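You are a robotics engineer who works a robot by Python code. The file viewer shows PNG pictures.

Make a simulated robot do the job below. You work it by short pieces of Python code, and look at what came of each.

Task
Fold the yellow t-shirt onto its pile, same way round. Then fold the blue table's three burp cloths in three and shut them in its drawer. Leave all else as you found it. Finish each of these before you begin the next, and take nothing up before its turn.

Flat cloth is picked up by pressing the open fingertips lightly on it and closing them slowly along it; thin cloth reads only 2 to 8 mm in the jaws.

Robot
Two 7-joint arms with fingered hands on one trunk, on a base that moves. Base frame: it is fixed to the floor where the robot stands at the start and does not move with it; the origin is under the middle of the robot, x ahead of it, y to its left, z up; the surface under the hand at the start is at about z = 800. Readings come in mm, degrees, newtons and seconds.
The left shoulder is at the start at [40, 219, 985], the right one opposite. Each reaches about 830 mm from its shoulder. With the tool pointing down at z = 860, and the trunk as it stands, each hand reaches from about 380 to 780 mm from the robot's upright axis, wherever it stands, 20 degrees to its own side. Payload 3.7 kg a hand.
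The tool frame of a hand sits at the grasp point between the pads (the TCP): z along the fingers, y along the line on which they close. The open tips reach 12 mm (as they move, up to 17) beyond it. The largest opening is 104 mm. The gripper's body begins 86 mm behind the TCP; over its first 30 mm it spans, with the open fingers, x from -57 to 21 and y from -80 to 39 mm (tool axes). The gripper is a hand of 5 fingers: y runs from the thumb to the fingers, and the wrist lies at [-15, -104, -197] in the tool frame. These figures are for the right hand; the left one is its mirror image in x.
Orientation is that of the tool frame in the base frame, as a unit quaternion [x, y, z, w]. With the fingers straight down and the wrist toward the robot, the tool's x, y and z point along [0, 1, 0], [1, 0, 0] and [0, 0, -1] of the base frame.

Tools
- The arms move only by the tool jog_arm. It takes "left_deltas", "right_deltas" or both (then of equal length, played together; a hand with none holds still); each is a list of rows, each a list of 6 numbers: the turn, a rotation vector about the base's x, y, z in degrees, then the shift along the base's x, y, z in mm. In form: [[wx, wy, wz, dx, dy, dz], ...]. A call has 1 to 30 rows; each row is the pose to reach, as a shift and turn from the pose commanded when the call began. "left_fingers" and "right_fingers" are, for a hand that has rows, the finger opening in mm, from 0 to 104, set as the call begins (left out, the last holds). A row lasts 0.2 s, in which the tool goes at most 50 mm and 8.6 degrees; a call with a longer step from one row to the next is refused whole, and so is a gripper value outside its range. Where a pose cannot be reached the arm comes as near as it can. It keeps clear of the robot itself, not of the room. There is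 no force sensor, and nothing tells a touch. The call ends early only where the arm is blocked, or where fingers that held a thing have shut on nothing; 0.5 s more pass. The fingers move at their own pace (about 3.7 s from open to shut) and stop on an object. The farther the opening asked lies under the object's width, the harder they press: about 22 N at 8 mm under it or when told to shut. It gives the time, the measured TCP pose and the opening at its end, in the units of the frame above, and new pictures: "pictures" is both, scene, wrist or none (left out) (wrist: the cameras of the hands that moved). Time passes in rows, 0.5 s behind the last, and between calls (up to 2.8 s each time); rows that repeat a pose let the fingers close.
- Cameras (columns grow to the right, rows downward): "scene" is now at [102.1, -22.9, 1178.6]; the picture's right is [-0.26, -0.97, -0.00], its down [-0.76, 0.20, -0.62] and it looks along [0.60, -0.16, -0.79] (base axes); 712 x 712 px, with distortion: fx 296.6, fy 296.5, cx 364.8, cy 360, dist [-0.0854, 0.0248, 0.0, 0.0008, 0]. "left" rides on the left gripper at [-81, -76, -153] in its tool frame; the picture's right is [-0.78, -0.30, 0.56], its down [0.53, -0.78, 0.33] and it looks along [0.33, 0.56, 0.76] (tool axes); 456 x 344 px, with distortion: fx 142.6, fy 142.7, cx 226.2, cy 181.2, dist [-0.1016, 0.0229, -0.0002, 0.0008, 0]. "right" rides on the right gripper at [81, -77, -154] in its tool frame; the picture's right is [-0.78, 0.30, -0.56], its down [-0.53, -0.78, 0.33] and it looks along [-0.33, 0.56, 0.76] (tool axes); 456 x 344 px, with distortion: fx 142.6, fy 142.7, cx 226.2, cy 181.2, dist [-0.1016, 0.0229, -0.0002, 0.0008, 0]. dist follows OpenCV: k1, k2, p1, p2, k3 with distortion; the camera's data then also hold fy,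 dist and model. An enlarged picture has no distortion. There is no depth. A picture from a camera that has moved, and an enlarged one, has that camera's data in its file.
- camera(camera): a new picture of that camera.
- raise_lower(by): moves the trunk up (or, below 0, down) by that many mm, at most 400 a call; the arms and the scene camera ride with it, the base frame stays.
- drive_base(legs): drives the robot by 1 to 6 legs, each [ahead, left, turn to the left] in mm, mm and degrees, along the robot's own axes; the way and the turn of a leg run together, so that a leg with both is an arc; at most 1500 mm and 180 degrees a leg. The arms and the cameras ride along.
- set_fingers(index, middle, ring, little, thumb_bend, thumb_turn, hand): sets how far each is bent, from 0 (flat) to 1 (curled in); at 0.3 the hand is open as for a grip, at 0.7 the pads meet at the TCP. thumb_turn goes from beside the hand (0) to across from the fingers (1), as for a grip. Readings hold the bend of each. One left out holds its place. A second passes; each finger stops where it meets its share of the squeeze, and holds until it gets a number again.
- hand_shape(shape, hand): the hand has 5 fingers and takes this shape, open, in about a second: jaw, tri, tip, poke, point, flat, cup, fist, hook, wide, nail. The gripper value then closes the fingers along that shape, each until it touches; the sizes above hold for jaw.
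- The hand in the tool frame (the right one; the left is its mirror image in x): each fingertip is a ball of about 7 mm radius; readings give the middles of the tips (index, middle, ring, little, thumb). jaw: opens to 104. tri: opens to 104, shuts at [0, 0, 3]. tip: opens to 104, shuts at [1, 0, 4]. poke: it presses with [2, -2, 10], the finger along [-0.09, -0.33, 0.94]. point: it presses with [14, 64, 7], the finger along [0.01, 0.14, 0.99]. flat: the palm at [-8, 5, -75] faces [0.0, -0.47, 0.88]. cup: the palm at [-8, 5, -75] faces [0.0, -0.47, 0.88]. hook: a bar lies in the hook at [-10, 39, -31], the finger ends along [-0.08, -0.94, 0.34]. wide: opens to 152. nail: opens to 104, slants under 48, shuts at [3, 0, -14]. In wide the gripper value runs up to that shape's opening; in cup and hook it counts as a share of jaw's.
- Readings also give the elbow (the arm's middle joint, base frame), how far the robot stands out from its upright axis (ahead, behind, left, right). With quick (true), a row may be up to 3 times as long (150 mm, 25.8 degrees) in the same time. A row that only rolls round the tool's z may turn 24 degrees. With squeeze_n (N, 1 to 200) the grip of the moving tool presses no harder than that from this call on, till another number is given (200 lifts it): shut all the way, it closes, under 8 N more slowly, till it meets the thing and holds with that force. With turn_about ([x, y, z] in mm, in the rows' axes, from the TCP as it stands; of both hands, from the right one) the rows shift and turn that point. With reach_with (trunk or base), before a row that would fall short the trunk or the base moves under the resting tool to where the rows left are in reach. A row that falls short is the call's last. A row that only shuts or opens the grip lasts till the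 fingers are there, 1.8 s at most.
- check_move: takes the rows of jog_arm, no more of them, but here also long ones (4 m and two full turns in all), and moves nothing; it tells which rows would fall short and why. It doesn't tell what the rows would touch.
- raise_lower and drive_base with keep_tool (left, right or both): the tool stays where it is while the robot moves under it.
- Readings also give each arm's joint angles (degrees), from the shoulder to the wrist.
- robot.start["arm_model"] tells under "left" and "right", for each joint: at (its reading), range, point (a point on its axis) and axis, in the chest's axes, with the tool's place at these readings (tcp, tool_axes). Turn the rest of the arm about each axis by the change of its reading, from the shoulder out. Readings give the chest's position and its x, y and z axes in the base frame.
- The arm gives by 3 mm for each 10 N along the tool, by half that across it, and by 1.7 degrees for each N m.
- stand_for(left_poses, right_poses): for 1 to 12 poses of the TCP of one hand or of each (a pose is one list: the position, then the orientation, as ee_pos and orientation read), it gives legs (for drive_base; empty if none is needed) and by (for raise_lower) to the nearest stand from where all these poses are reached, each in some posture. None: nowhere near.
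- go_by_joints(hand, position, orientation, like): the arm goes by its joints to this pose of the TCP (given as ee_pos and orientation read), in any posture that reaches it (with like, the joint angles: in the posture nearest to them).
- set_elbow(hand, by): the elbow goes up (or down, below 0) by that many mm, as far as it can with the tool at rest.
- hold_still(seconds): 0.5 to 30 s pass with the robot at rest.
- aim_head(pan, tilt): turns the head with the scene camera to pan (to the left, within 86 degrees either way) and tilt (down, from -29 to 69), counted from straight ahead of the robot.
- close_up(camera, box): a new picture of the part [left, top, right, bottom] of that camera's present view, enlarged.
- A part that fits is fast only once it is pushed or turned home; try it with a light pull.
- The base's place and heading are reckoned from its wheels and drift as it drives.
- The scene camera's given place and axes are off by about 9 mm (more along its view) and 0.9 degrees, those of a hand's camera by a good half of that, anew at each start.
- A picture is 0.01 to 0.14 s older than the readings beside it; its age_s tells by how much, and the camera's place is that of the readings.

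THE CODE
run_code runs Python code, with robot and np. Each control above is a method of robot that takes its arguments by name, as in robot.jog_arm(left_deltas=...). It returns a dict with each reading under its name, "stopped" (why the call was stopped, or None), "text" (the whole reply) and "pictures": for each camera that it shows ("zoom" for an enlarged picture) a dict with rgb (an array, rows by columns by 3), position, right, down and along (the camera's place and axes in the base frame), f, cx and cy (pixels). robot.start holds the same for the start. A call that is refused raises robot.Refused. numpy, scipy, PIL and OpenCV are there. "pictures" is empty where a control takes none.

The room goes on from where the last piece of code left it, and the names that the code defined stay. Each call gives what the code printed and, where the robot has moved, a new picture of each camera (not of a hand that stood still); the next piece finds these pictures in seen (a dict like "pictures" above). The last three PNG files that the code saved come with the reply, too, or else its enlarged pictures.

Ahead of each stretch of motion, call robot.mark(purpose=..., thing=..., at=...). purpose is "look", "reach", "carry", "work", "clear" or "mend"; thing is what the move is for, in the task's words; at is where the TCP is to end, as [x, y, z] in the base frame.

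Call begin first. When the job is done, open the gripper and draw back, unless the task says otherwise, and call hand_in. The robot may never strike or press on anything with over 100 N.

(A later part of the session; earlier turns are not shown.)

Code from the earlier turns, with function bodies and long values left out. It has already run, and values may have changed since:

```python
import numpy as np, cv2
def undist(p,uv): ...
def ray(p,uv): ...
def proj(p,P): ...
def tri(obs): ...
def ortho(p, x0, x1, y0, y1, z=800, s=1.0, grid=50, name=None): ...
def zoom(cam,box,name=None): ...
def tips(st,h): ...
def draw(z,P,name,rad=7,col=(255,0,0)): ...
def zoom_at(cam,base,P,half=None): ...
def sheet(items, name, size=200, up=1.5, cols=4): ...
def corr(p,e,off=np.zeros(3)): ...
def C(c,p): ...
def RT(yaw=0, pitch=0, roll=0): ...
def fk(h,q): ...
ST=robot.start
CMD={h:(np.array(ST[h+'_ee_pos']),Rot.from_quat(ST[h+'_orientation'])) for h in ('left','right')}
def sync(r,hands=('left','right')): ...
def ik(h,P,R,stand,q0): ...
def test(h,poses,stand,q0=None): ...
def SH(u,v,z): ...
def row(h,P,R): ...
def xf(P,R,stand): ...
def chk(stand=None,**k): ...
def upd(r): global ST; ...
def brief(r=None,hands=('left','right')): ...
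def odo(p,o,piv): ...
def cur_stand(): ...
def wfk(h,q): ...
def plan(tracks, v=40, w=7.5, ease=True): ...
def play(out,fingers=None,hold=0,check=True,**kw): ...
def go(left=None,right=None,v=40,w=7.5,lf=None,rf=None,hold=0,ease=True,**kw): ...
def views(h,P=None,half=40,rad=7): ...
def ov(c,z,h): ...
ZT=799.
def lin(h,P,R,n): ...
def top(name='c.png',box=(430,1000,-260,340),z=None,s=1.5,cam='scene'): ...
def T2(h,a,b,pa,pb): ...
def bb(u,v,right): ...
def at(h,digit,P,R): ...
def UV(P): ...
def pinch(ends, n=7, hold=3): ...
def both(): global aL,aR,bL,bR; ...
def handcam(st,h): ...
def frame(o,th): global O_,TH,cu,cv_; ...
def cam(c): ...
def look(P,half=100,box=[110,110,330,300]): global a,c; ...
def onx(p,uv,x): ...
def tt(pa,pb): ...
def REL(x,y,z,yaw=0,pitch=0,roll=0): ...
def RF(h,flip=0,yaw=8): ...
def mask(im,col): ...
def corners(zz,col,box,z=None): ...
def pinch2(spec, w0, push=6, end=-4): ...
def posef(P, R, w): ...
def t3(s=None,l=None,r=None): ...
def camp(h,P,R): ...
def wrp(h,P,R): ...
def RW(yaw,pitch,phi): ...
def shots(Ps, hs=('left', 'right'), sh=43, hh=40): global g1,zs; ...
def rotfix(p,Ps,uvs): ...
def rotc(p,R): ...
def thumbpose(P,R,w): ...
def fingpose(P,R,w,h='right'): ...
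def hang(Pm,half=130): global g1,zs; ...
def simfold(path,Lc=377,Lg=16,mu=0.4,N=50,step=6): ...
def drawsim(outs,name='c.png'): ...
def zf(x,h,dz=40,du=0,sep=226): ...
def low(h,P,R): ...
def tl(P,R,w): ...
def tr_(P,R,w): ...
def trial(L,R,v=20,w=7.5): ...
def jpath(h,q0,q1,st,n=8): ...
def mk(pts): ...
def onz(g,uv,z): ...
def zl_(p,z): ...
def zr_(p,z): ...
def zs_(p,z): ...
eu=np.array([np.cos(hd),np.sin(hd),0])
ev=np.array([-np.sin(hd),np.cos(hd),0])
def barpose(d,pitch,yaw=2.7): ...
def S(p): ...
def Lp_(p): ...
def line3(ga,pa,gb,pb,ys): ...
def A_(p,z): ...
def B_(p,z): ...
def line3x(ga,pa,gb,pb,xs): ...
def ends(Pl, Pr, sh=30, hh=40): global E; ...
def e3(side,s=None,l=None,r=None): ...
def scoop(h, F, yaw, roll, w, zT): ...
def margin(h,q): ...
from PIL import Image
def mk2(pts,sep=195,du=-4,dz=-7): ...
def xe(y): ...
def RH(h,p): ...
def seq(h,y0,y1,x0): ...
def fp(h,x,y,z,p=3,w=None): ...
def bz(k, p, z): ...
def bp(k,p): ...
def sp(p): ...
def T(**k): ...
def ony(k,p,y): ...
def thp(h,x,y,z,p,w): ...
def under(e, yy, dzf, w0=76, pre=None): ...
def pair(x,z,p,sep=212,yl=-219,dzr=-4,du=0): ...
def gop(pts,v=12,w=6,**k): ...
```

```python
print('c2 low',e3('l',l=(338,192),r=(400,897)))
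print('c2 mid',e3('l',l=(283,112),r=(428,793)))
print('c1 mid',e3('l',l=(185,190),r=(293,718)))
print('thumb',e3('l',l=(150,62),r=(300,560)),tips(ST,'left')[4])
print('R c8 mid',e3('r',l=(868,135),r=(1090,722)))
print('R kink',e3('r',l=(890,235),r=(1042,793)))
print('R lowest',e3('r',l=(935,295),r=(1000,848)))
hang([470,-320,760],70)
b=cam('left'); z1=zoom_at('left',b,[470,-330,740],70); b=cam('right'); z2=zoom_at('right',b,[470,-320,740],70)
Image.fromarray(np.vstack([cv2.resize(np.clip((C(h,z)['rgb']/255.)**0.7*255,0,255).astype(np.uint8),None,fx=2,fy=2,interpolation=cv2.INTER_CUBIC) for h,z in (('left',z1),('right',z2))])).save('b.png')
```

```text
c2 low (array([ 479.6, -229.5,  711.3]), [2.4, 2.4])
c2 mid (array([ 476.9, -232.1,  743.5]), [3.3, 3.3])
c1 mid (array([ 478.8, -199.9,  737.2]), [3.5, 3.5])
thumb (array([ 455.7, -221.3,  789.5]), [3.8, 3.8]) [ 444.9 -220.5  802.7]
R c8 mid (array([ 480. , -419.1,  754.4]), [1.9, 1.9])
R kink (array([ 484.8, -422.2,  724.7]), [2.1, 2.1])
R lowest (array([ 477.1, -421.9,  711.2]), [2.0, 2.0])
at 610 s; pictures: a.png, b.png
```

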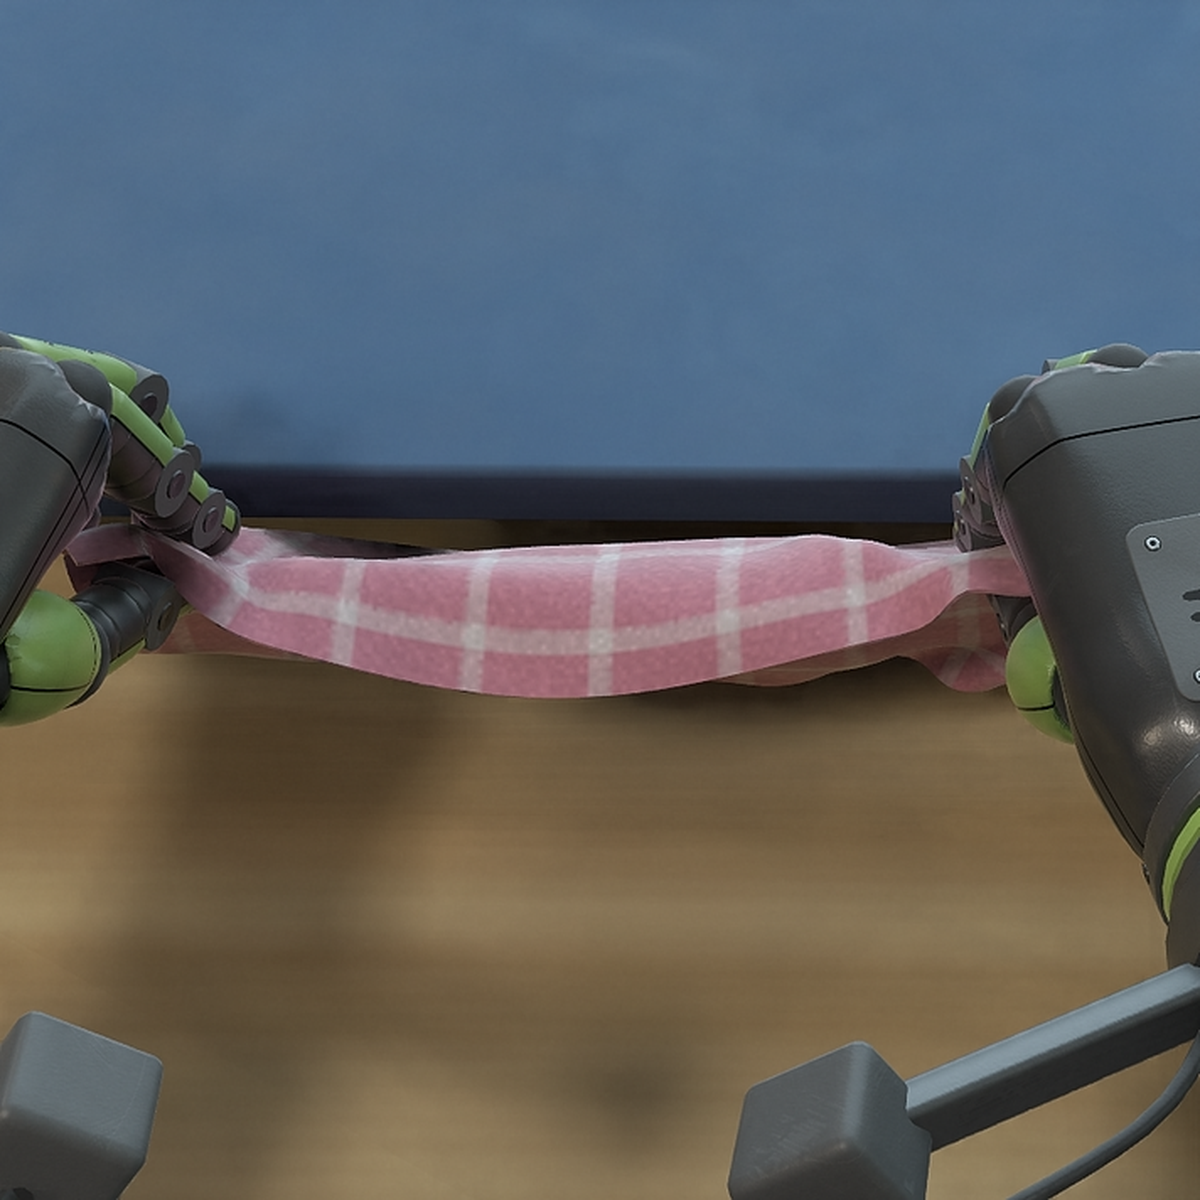

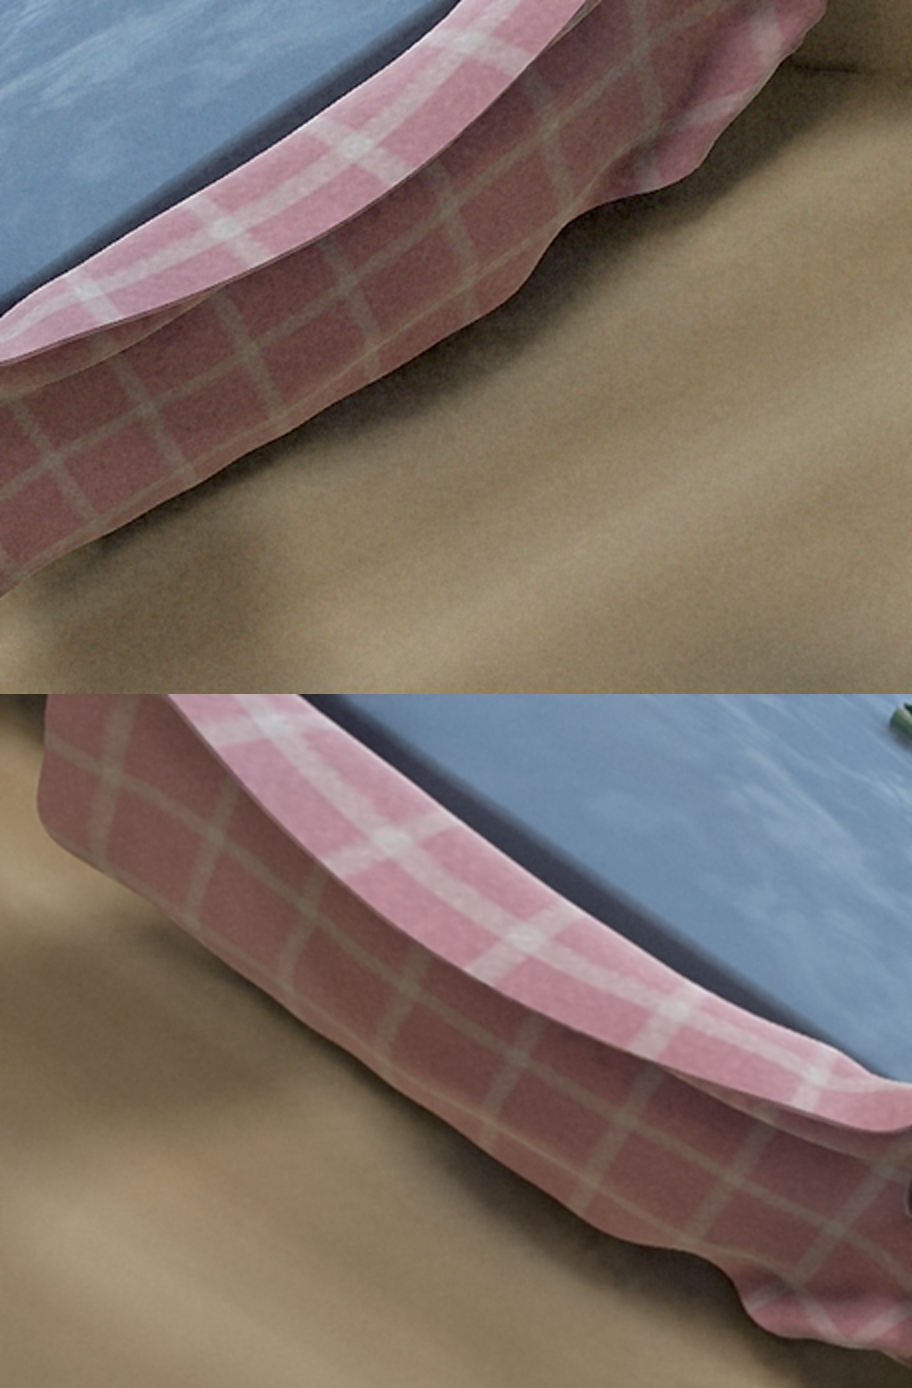

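```python
robot.mark(purpose='carry',thing='pink burp cloth',at=[366,-219,718])
gop([(444,794,29),(424,771,26),(399,747,22),(378,728,19),(366,719,18)],du=-3)
brief(); print(tips(ST,'left').round(1)); print(tips(ST,'right').round(1))
ends([360,-220,712],[368,-425,710],sh=45,hh=55)
hang([400,-320,705],80)
```

```text
t 612.6 base [64.8, -411.6, 2.9] chest [66.1, -413.2, 1133.3]
left [ 366.3 -219.6  718.5] d [ 0.3 -0.6 -0.5] w 0.0 q [ 13.  64. -77. 132. -34. -55.  95.] elb [119.  86. 984.]
right [ 373.6 -431.3  714.3] d [ 0.6 -0.4 -0.7] w 0.0 q [  2.  32. -68. 126. -35. -68.  71.] elb [ 146. -781.  855.]
[[ 369.2 -228.2  715.8]
 [ 371.5 -213.9  713.1]
 [ 370.3 -192.8  715.8]
 [ 370.2 -176.8  726.6]
 [ 356.7 -219.7  711.4]]
[[ 377.7 -423.4  711.8]
 [ 383.3 -441.8  710.3]
 [ 380.5 -458.1  711.3]
 [ 382.6 -473.7  722.5]
 [ 365.4 -432.3  707.7]]
at 613 s; pictures: scene, right, left, b.png, a.png
```

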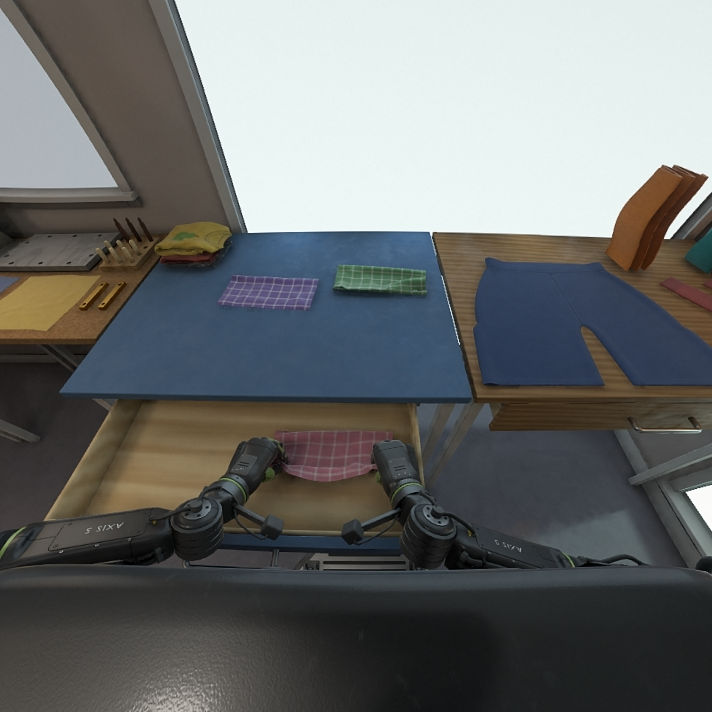

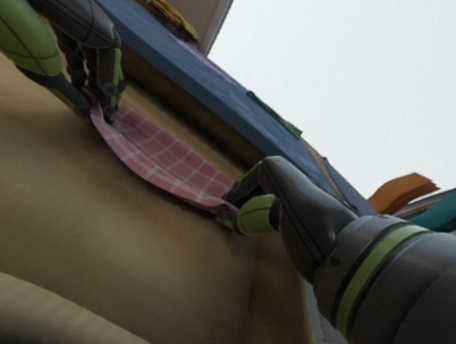

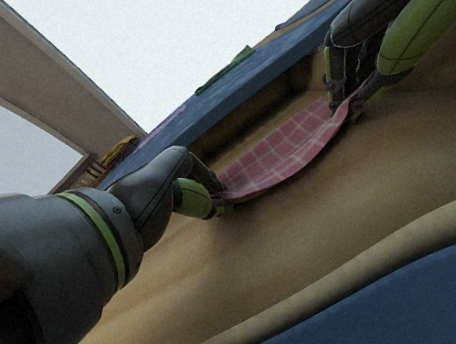

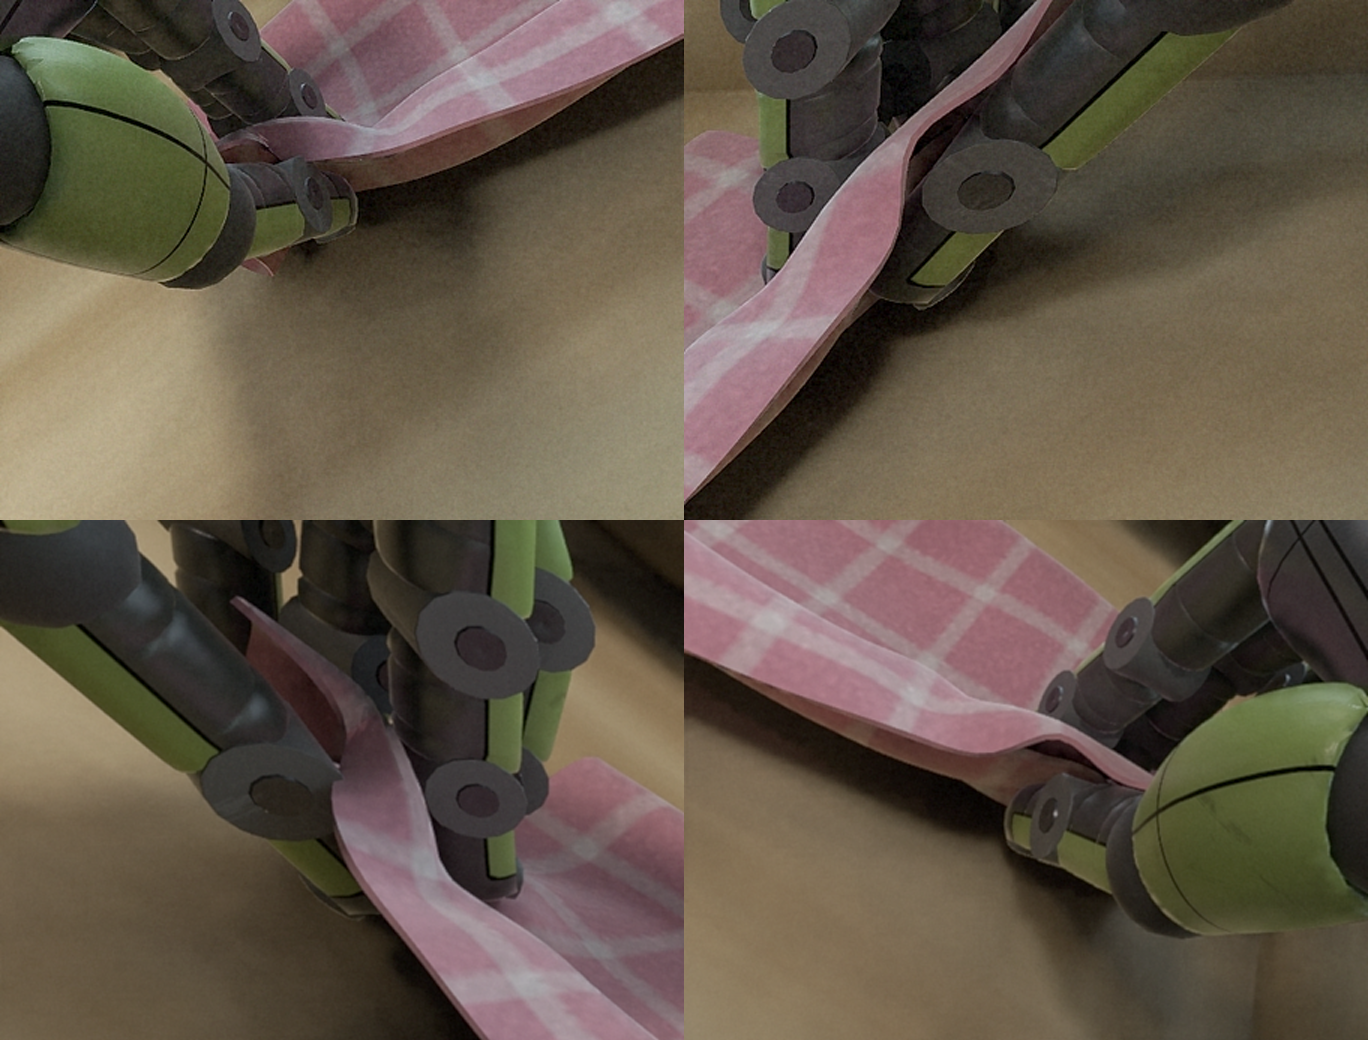

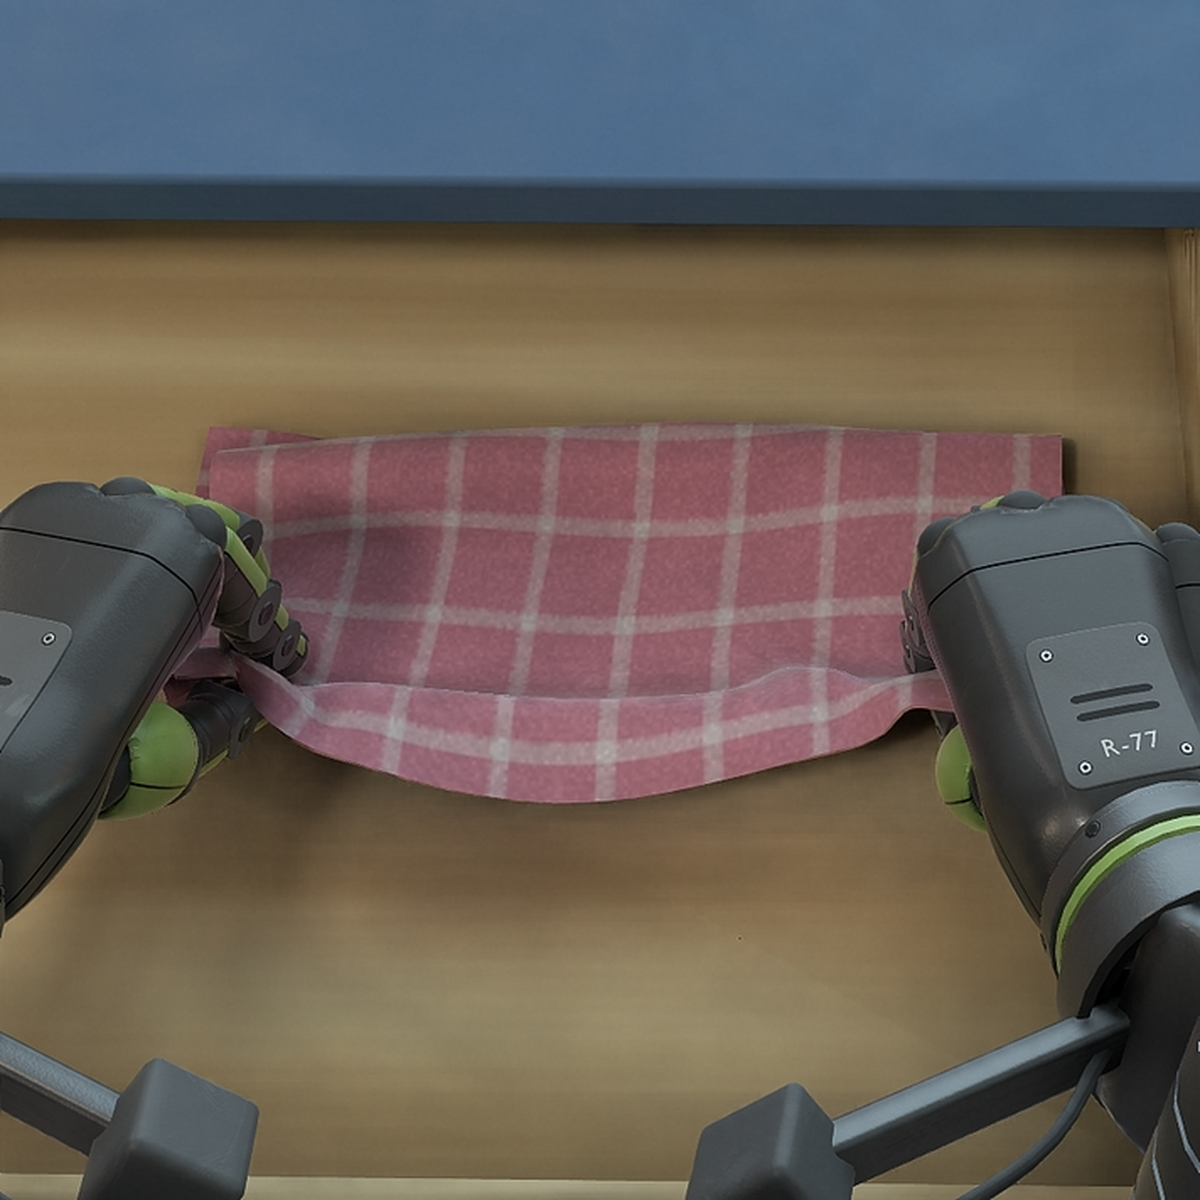

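```python
def release(wf=62,dzf=6,n=13,dx=4):
    out={}
    for h in ('left','right'):
        P,R=CMD[h]; F=P+R.apply([0,7,4]); Tz=(P+R.apply([0,-7,2.3]))[2]
        p0=np.degrees(np.arcsin(R.apply([0,1,0])[2])); L=[]
        for k in range(n):
            w=min(wf,max(0,5.2*(k+0.2))); s=(k+1)/n
            f=F+[dx*s,0,dzf*min(1,2*s)]
            p=min(p0,np.degrees(np.arcsin((f[2]-Tz+2+1.7)/(w+14))))
            Rk=RH(h,p); L.append((f-Rk.apply([0,w/2+7,4]),Rk))
        out[h]=L
    return out
robot.mark(purpose='clear',thing='pink burp cloth',at=[338,-217,716])
out=release(); print(out['left'][-1][0],out['left'][-1][1].apply([0,1,0]))
play(out,{'left':62,'right':62})
brief(); print(tips(ST,'left').round(1)); print(tips(ST,'right').round(1))
ends([345,-220,708],[353,-425,706],sh=45,hh=55)
hang([390,-320,705],80)
```

```text
[ 340.  -215.3  721.1] [ 1.  -0.1  0.2]
t 616.3 base [64.8, -411.6, 2.9] chest [66.1, -413.2, 1133.0]
left [ 341.1 -216.6  721.1] d [ 1.1 -1.3  0. ] w 61.7 q [ 15.  67. -78. 136. -21. -57.  89.] elb [121.  92. 996.]
right [ 348.8 -437.7  716.9] d [ 1.3  0.  -0.2] w 62.4 q [  3.  32. -67. 130. -24. -75.  66.] elb [ 151. -783.  857.]
[[ 378.2 -227.7  724.1]
 [ 380.3 -210.7  721.4]
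 [ 383.  -193.4  725. ]
 [ 384.9 -177.4  736.1]
 [ 303.  -212.5  710.7]]
[[ 384.5 -423.   719.8]
 [ 388.  -439.3  719.3]
 [ 392.3 -456.2  720.5]
 [ 396.9 -471.8  731.9]
 [ 312.  -445.7  707.4]]
at 616 s; pictures: scene, right, left, b.png, a.png
```

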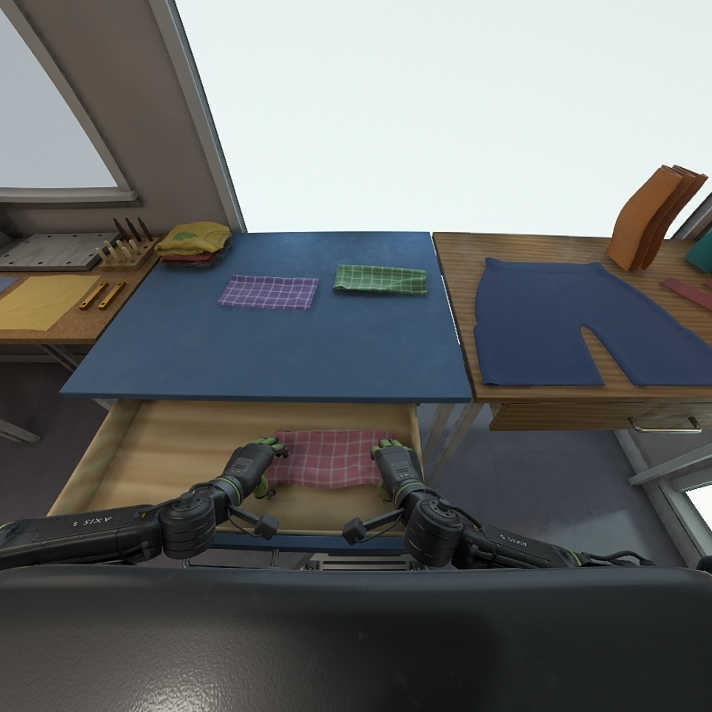

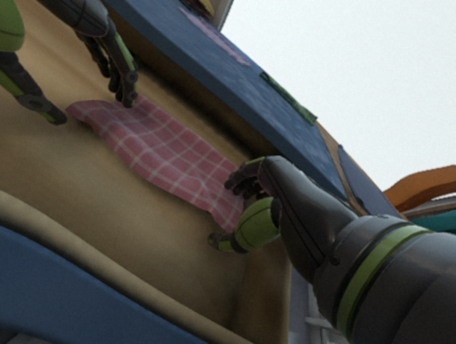

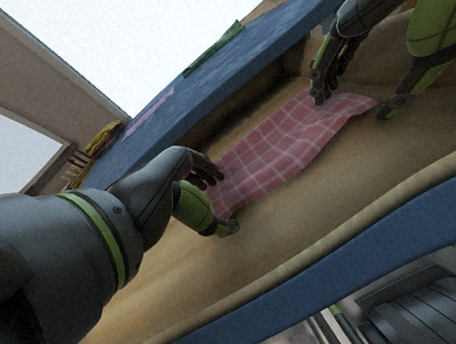

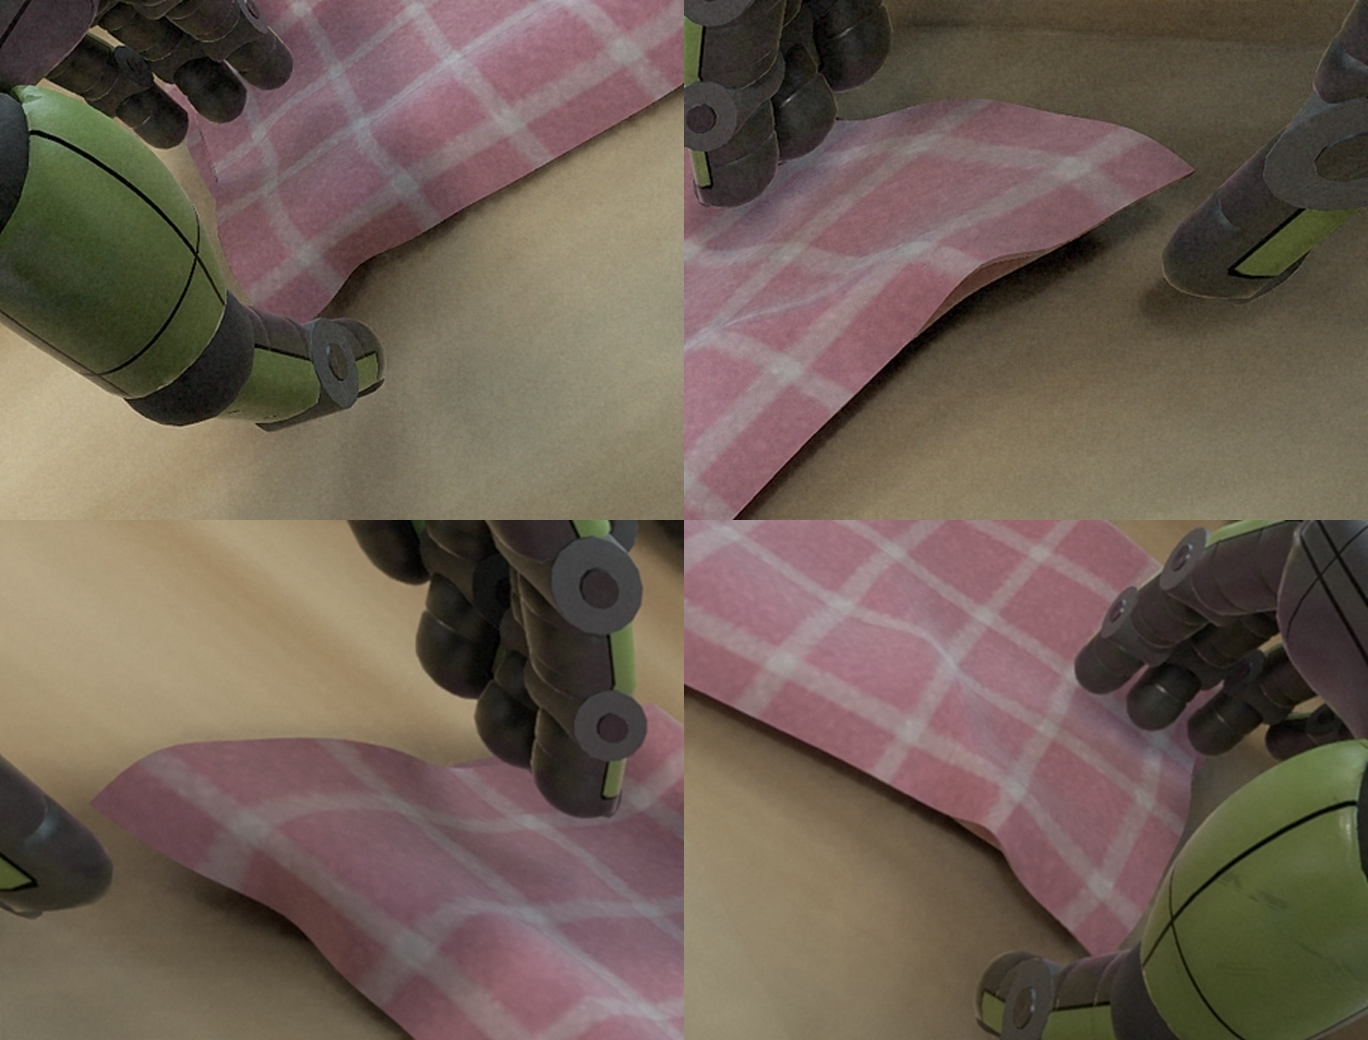

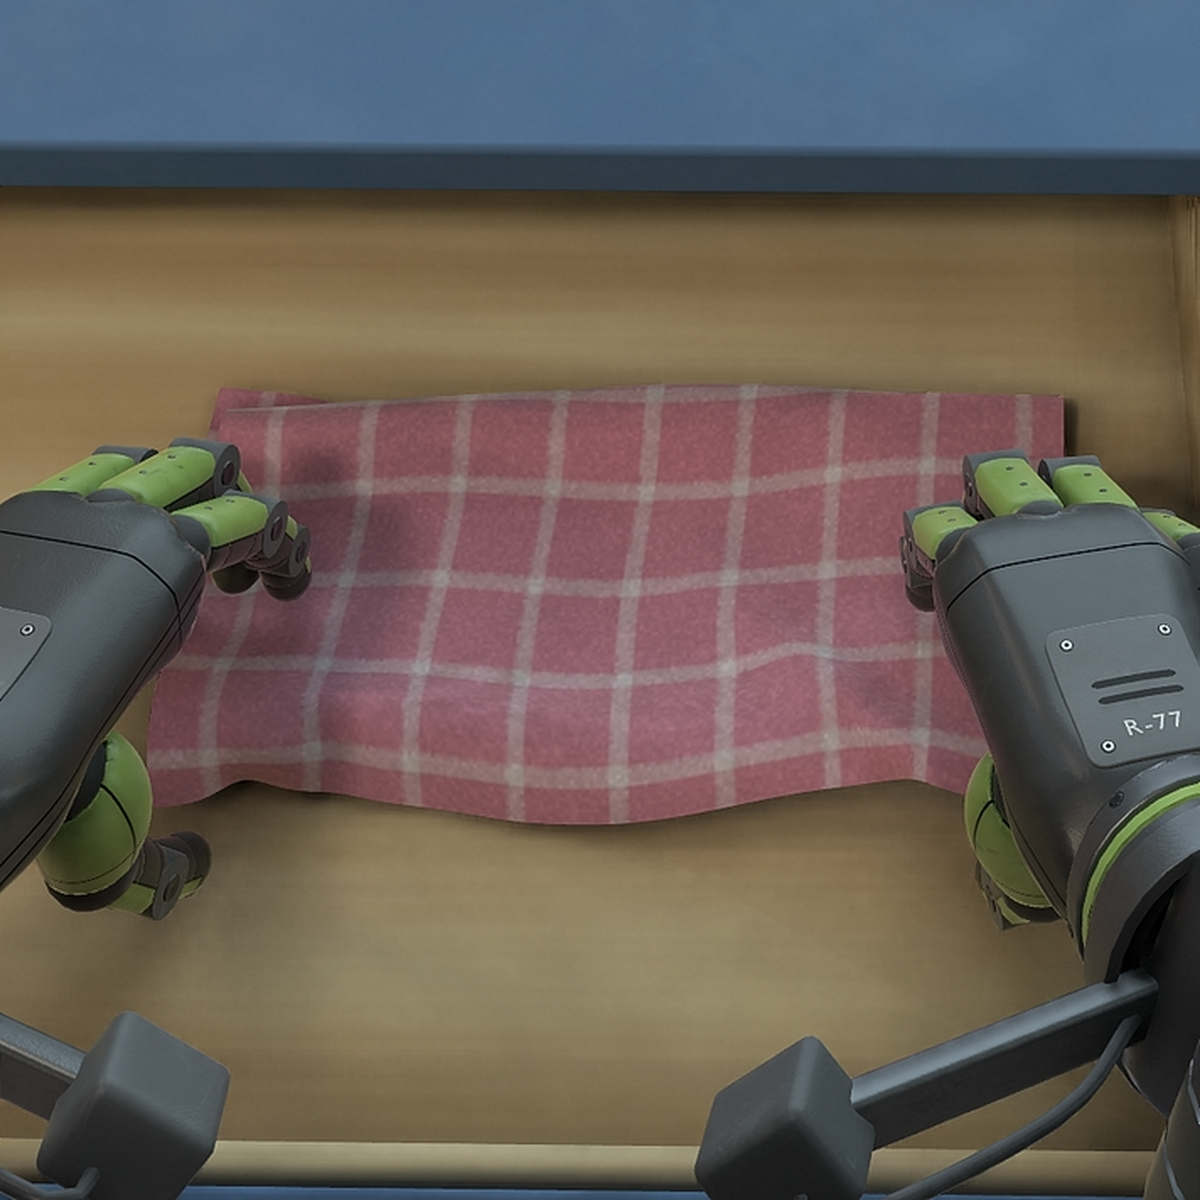

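```python
for p in [(222,388),(1062,396),(160,805),(600,824),(965,793),(650,385)]: print(p,np.round(zs_(p,698)))
for w,p,xl,xr in [(60,-3.5,866,860),(104,-2,866,860),(104,-2,856,850),(104,-2,846,840),(0,30,866,860),(0,40,866,860)]:
    L=[fingpose((xl,-313,809),RH('left',p),w,'left')];Rr=[fingpose((xr,-521,806),RH('right',p),w,'right')]
    mid=lambda h,y: (np.array([600,y,880.]),RH(h,p))
    r=robot.check_move(left_deltas=[row('left',*mid('left',-280)),row('left',*L[0])],right_deltas=[row('right',*mid('right',-490)),row('right',*Rr[0])])
    print(w,p,xl,r['text'].split('\n')[0][:420]); print()
hang([880,-415,810],48)
```

```text
(222, 388) [ 448. -187.  698.]
(1062, 396) [ 460. -456.  698.]
(160, 805) [ 322. -200.  698.]
(600, 824) [ 323. -326.  698.]
(965, 793) [ 337. -428.  698.]
(650, 385) [ 457. -324.  698.]
60 -3.5 866 left hand would fall short: row 2 (row 2: the arm is stretched; short by 52.0 mm and 0.0 degrees; no clear posture reaches the last pose from here; it does with the base 100.0 mm ahead and 0.0 to the left; with reach_with the robot looks for a place from which the rows are in reach)

104 -2 866 left hand would fall short: row 2 (row 2: the arm is stretched; short by 25.0 mm and 0.0 degrees; no clear posture reaches the last pose from here; it does with the base 100.0 mm ahead and 0.0 to the left; with reach_with the robot looks for a place from which the rows are in reach)

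104 -2 856 left hand would fall short: row 2 (row 2: the arm is stretched; short by 16.0 mm and 0.0 degrees; no clear posture reaches the last pose from here; it does with the base 100.0 mm ahead and 0.0 to the left; it does with the tool turned by [-4.0, -30.0, 3.0] degrees about the base axes; with reach_with the robot looks for a place from which the rows are in reach)

104 -2 846 left hand would fall short: row 2 (row 2: the arm is stretched; short by 6.0 mm and 0.0 degrees; the last pose is in reach with the trunk moved by -50.0 mm; with reach_with the robot looks for a place from which the rows are in reach)

0 30 866 left hand would fall short: row 2 (row 2: the arm is stretched; short by 11.0 mm and 0.0 degrees; the last pose is in reach with the trunk moved by -50.0 mm; with reach_with the robot looks for a place from which the rows are in reach)

0 40 866 left hand would fall short: row 2 (row 2: the arm is stretched; short by 10.0 mm and 0.0 degrees; the last pose is in reach with the trunk moved by -50.0 mm; with reach_with the robot looks for a place from which the rows are in reach)
at 616 s; pictures: scene, a.png
```

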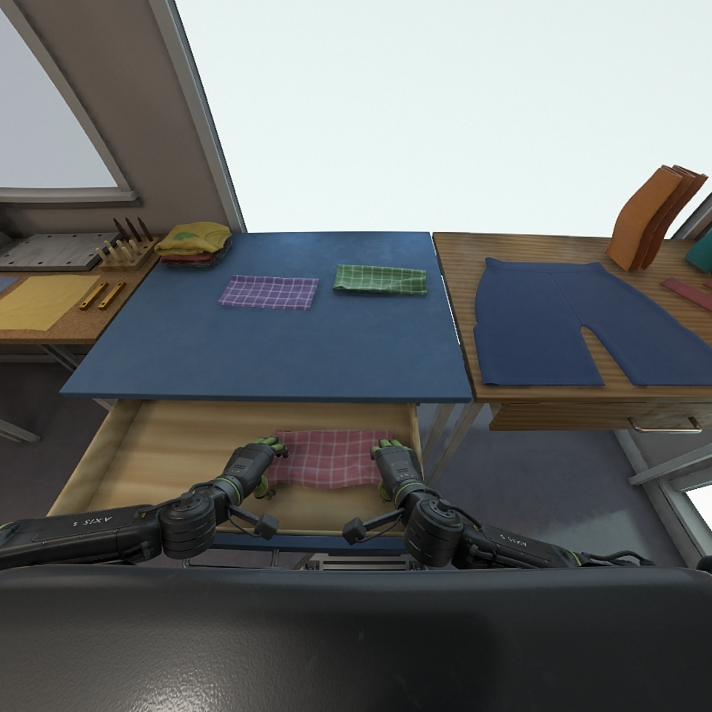

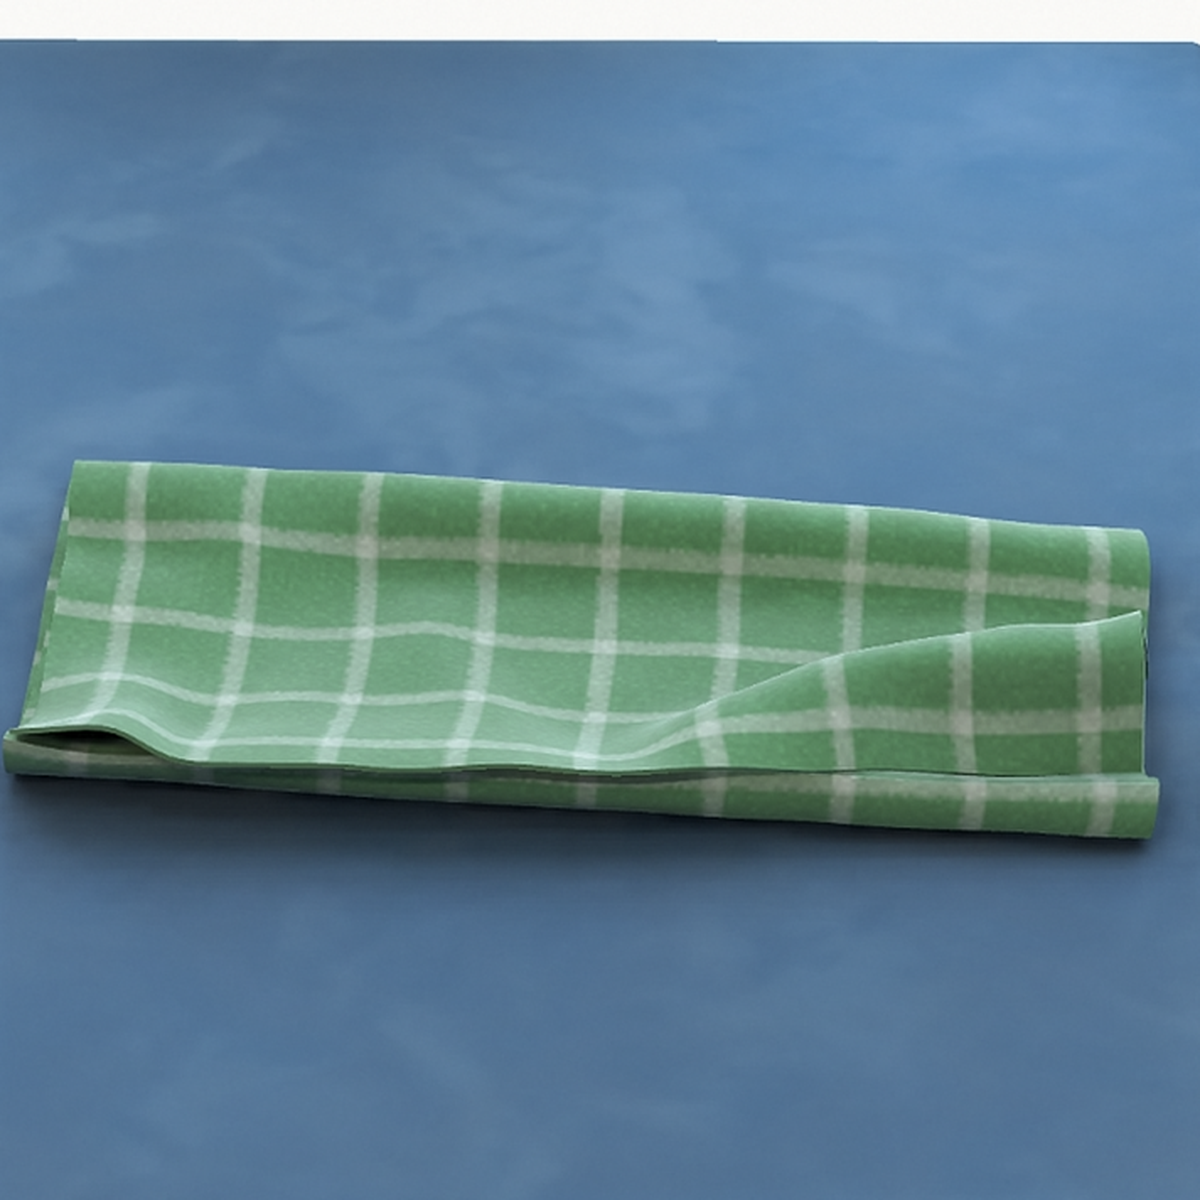

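```python
for p,z in [((5,770),8),((1155,835),6),((1143,775),12),((1140,612),25),((195,762),16),((75,462),8),((1146,535),10),((580,800),6)]: print(p,np.round(zs_(p,ZT+z)))
Lg=fingpose((858,-313,809),RH('left',25),104,'left'); Rg=fingpose((850,-521,806),RH('right',-3.5),60,'right')
LP=[(np.array([352,-217,770.]),RH('left',11)),(np.array([400,-228,850.]),RH('left',14)),(np.array([520,-255,875.]),RH('left',18)),(np.array([740,-298,865.]),RH('left',25))]
RP=[(np.array([360,-438,766.]),RH('right',9)),(np.array([408,-448,846.]),RH('right',6)),(np.array([528,-472,875.]),RH('right',2)),(np.array([750,-515,865.]),RH('right',-3.5))]
print(Lg[0],Rg[0],trial(LP+[Lg],RP+[Rg],v=30))
robot.mark(purpose='reach',thing='green burp cloth',at=[float(v) for v in Lg[0]])
go(left=LP,right=RP,v=42)
r=upd(robot.set_fingers(index=0.3,middle=0.3,ring=0.3,little=0.3,thumb_turn=0.3,hand='left'))
print(r['left_bend'],np.array(r['left_fingertips'])); brief(); print(tips(ST,'left').round(0))
ends([840,-310,812],[835,-525,812],sh=30,hh=42)
```

```text
(5, 770) [ 827. -283.  807.]
(1155, 835) [ 820. -545.  805.]
(1143, 775) [ 834. -543.  811.]
(1140, 612) [ 877. -543.  824.]
(195, 762) [ 822. -327.  815.]
(75, 462) [ 949. -285.  807.]
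(1146, 535) [ 929. -551.  809.]
(580, 800) [ 826. -415.  805.]
[ 802.9 -308.1  787.9] [ 813.8 -527.5  812.4] (21, 'left hand would fall short: row 3, 4, 5, 6, 7 (row 3: joint 4 at its end (1 is at the shoulder); short by 24.0 mm and 1.0 degrees; another posture of the arm reaches the ')
left hand would fall short: row 2, 3, 4, 5 (row 2: joint 4 at its end (1 is at the shoulder); short by 11.0 mm and 0.0 degrees; another posture of the arm reaches the last pose; with reach_with the robot looks for a place from which the rows are in reach)
left fingertips at the last pose, as now bent (base frame): [[776.0, -309.0, 877.0], [778.0, -292.0, 876.0], [780.0, -275.0, 879.0], [780.0, -259.0, 889.0], [707.0, -295.0, 845.0]]
right fingertips at the last pose, as now bent (base frame): [[787.0, -501.0, 858.0], [790.0, -517.0, 857.0], [794.0, -534.0, 859.0], [801.0, -549.0, 870.0], [713.0, -524.0, 864.0]]
Traceback (most recent call last):
  File "code289", line 7, in <module>
    go(left=LP,right=RP,v=42)
    ~~^^^^^^^^^^^^^^^^^^^^^^^
  File "code16", line 44, in go
    return play(plan(tr,v,w,ease),f,hold,**kw)
  File "code16", line 33, in play
    if 'every row is in reach' not in c['text']: print(c['text']); raise RuntimeError('out of reach')
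                                                                   ^^^^^^^^^^^^^^^^^^^^^^^^^^^^^^^^^^
RuntimeError: out of reach
at 616 s; pictures: scene
```

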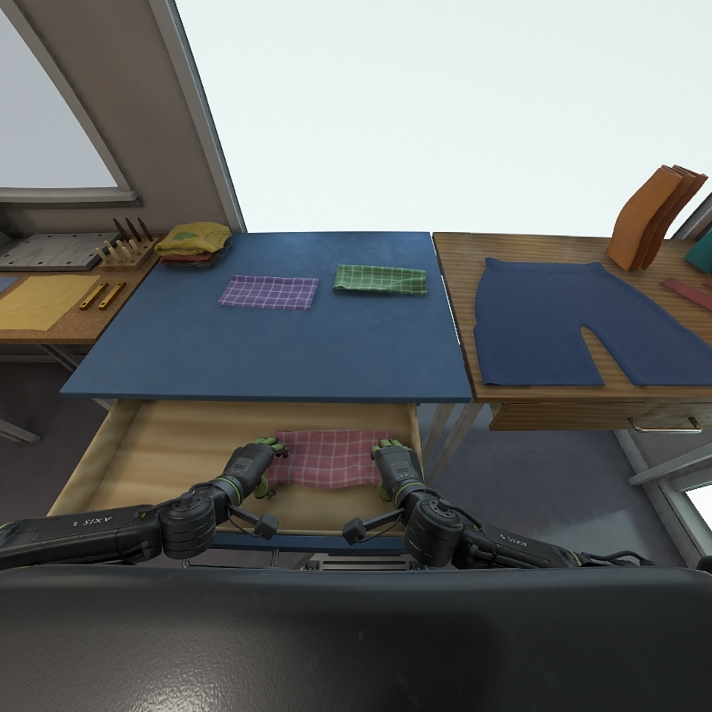

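```python
LP=[(np.array([356,-217,740.]),RH('left',15)),(np.array([398,-220,775.]),RH('left',24)),(np.array([432,-228,818.]),RH('left',28)),(np.array([500,-245,856.]),RH('left',27)),(np.array([740,-298,862.]),RH('left',25))]
RP=[(np.array([363,-438,736.]),RH('right',13)),(np.array([405,-440,771.]),RH('right',18)),(np.array([438,-447,816.]),RH('right',19)),(np.array([508,-463,856.]),RH('right',14)),(np.array([750,-515,862.]),RH('right',-3.5))]
t=trial(LP+[Lg],RP+[Rg],v=25);print(t)
if 'every' in t[1]:
    go(left=LP,right=RP,v=42)
    r=upd(robot.set_fingers(index=0.3,middle=0.3,ring=0.3,little=0.3,thumb_turn=0.3,hand='left'))
    print(r['left_bend'],np.array(r['left_fingertips'])); brief(); print(tips(ST,'left').round(0))
    ends([840,-310,812],[835,-525,812],sh=30,hh=42)
```

```text
(24, 'right hand would fall short: row 23, 24 (row 23: the arm is stretched; short by 11.0 mm and 0.0 degrees; no clear posture reaches the last pose from here; it does with th')
at 616 s; pictures: scene
```

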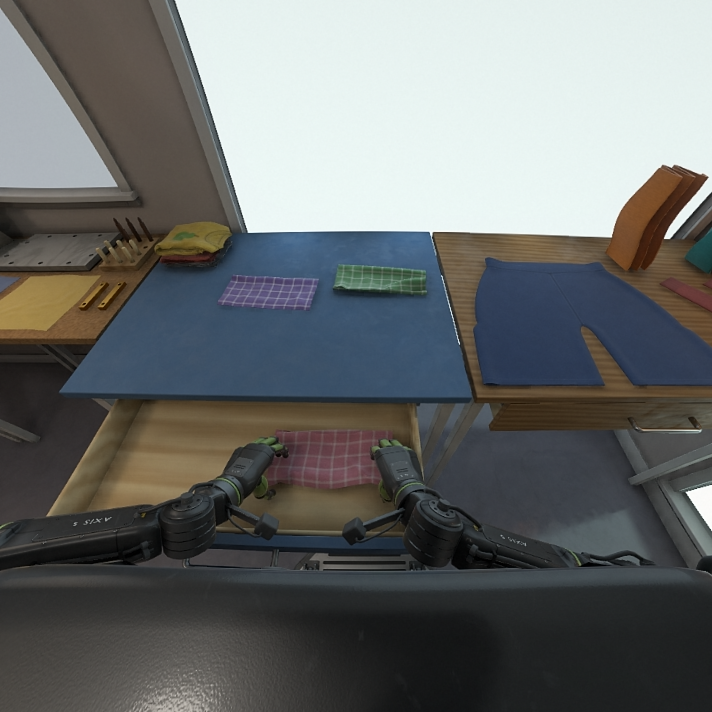

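```python
Rg=fingpose((855,-521,806),RH('right',-2),104,'right')
RP[-1]=(np.array([740,-515,862.]),RH('right',0))
t=trial(LP+[Lg],RP+[Rg],v=25);print(t)
if 'every' in t[1]:
    go(left=LP,right=RP,v=42,rf=80)
    r=upd(robot.set_fingers(index=0.3,middle=0.3,ring=0.3,little=0.3,thumb_turn=0.3,hand='left'))
    print(r['left_bend'],np.array(r['left_fingertips'])); brief(); print(tips(ST,'left').round(0))
    ends([840,-310,812],[835,-525,812],sh=30,hh=42)
```

```text
(24, 'every row is in reach')
[0.32, 0.3, 0.3, 0.31, 0.43, 0.79] [[ -5.7  56.9   3.1]
 [ 10.9  58.5   4.1]
 [ 26.8  59.4   0.2]
 [ 42.7  57.2 -18.8]
 [-44.3 -40.8  -3. ]]
t 621.9 base [64.8, -411.6, 2.9] chest [70.2, -413.8, 1132.9]
left [ 740.9 -298.8  861.4] d [ 0.9 -0.8 -0.6] w 90.3 q [ 61.  27. -70.  80.  19. -43.  58.] elb [345. -52. 999.]
right [ 742.1 -516.3  860.6] d [ 2.1 -1.3 -1.4] w 81.5 q [ 60.  19. -43.  66.  40. -69.  20.] elb [ 393. -707.  992.]
[[ 792. -311.  883.]
 [ 797. -295.  881.]
 [ 799. -279.  884.]
 [ 792. -261.  899.]
 [ 696. -337.  851.]]
at 622 s; pictures: scene, right, left, a.png, b.png
```

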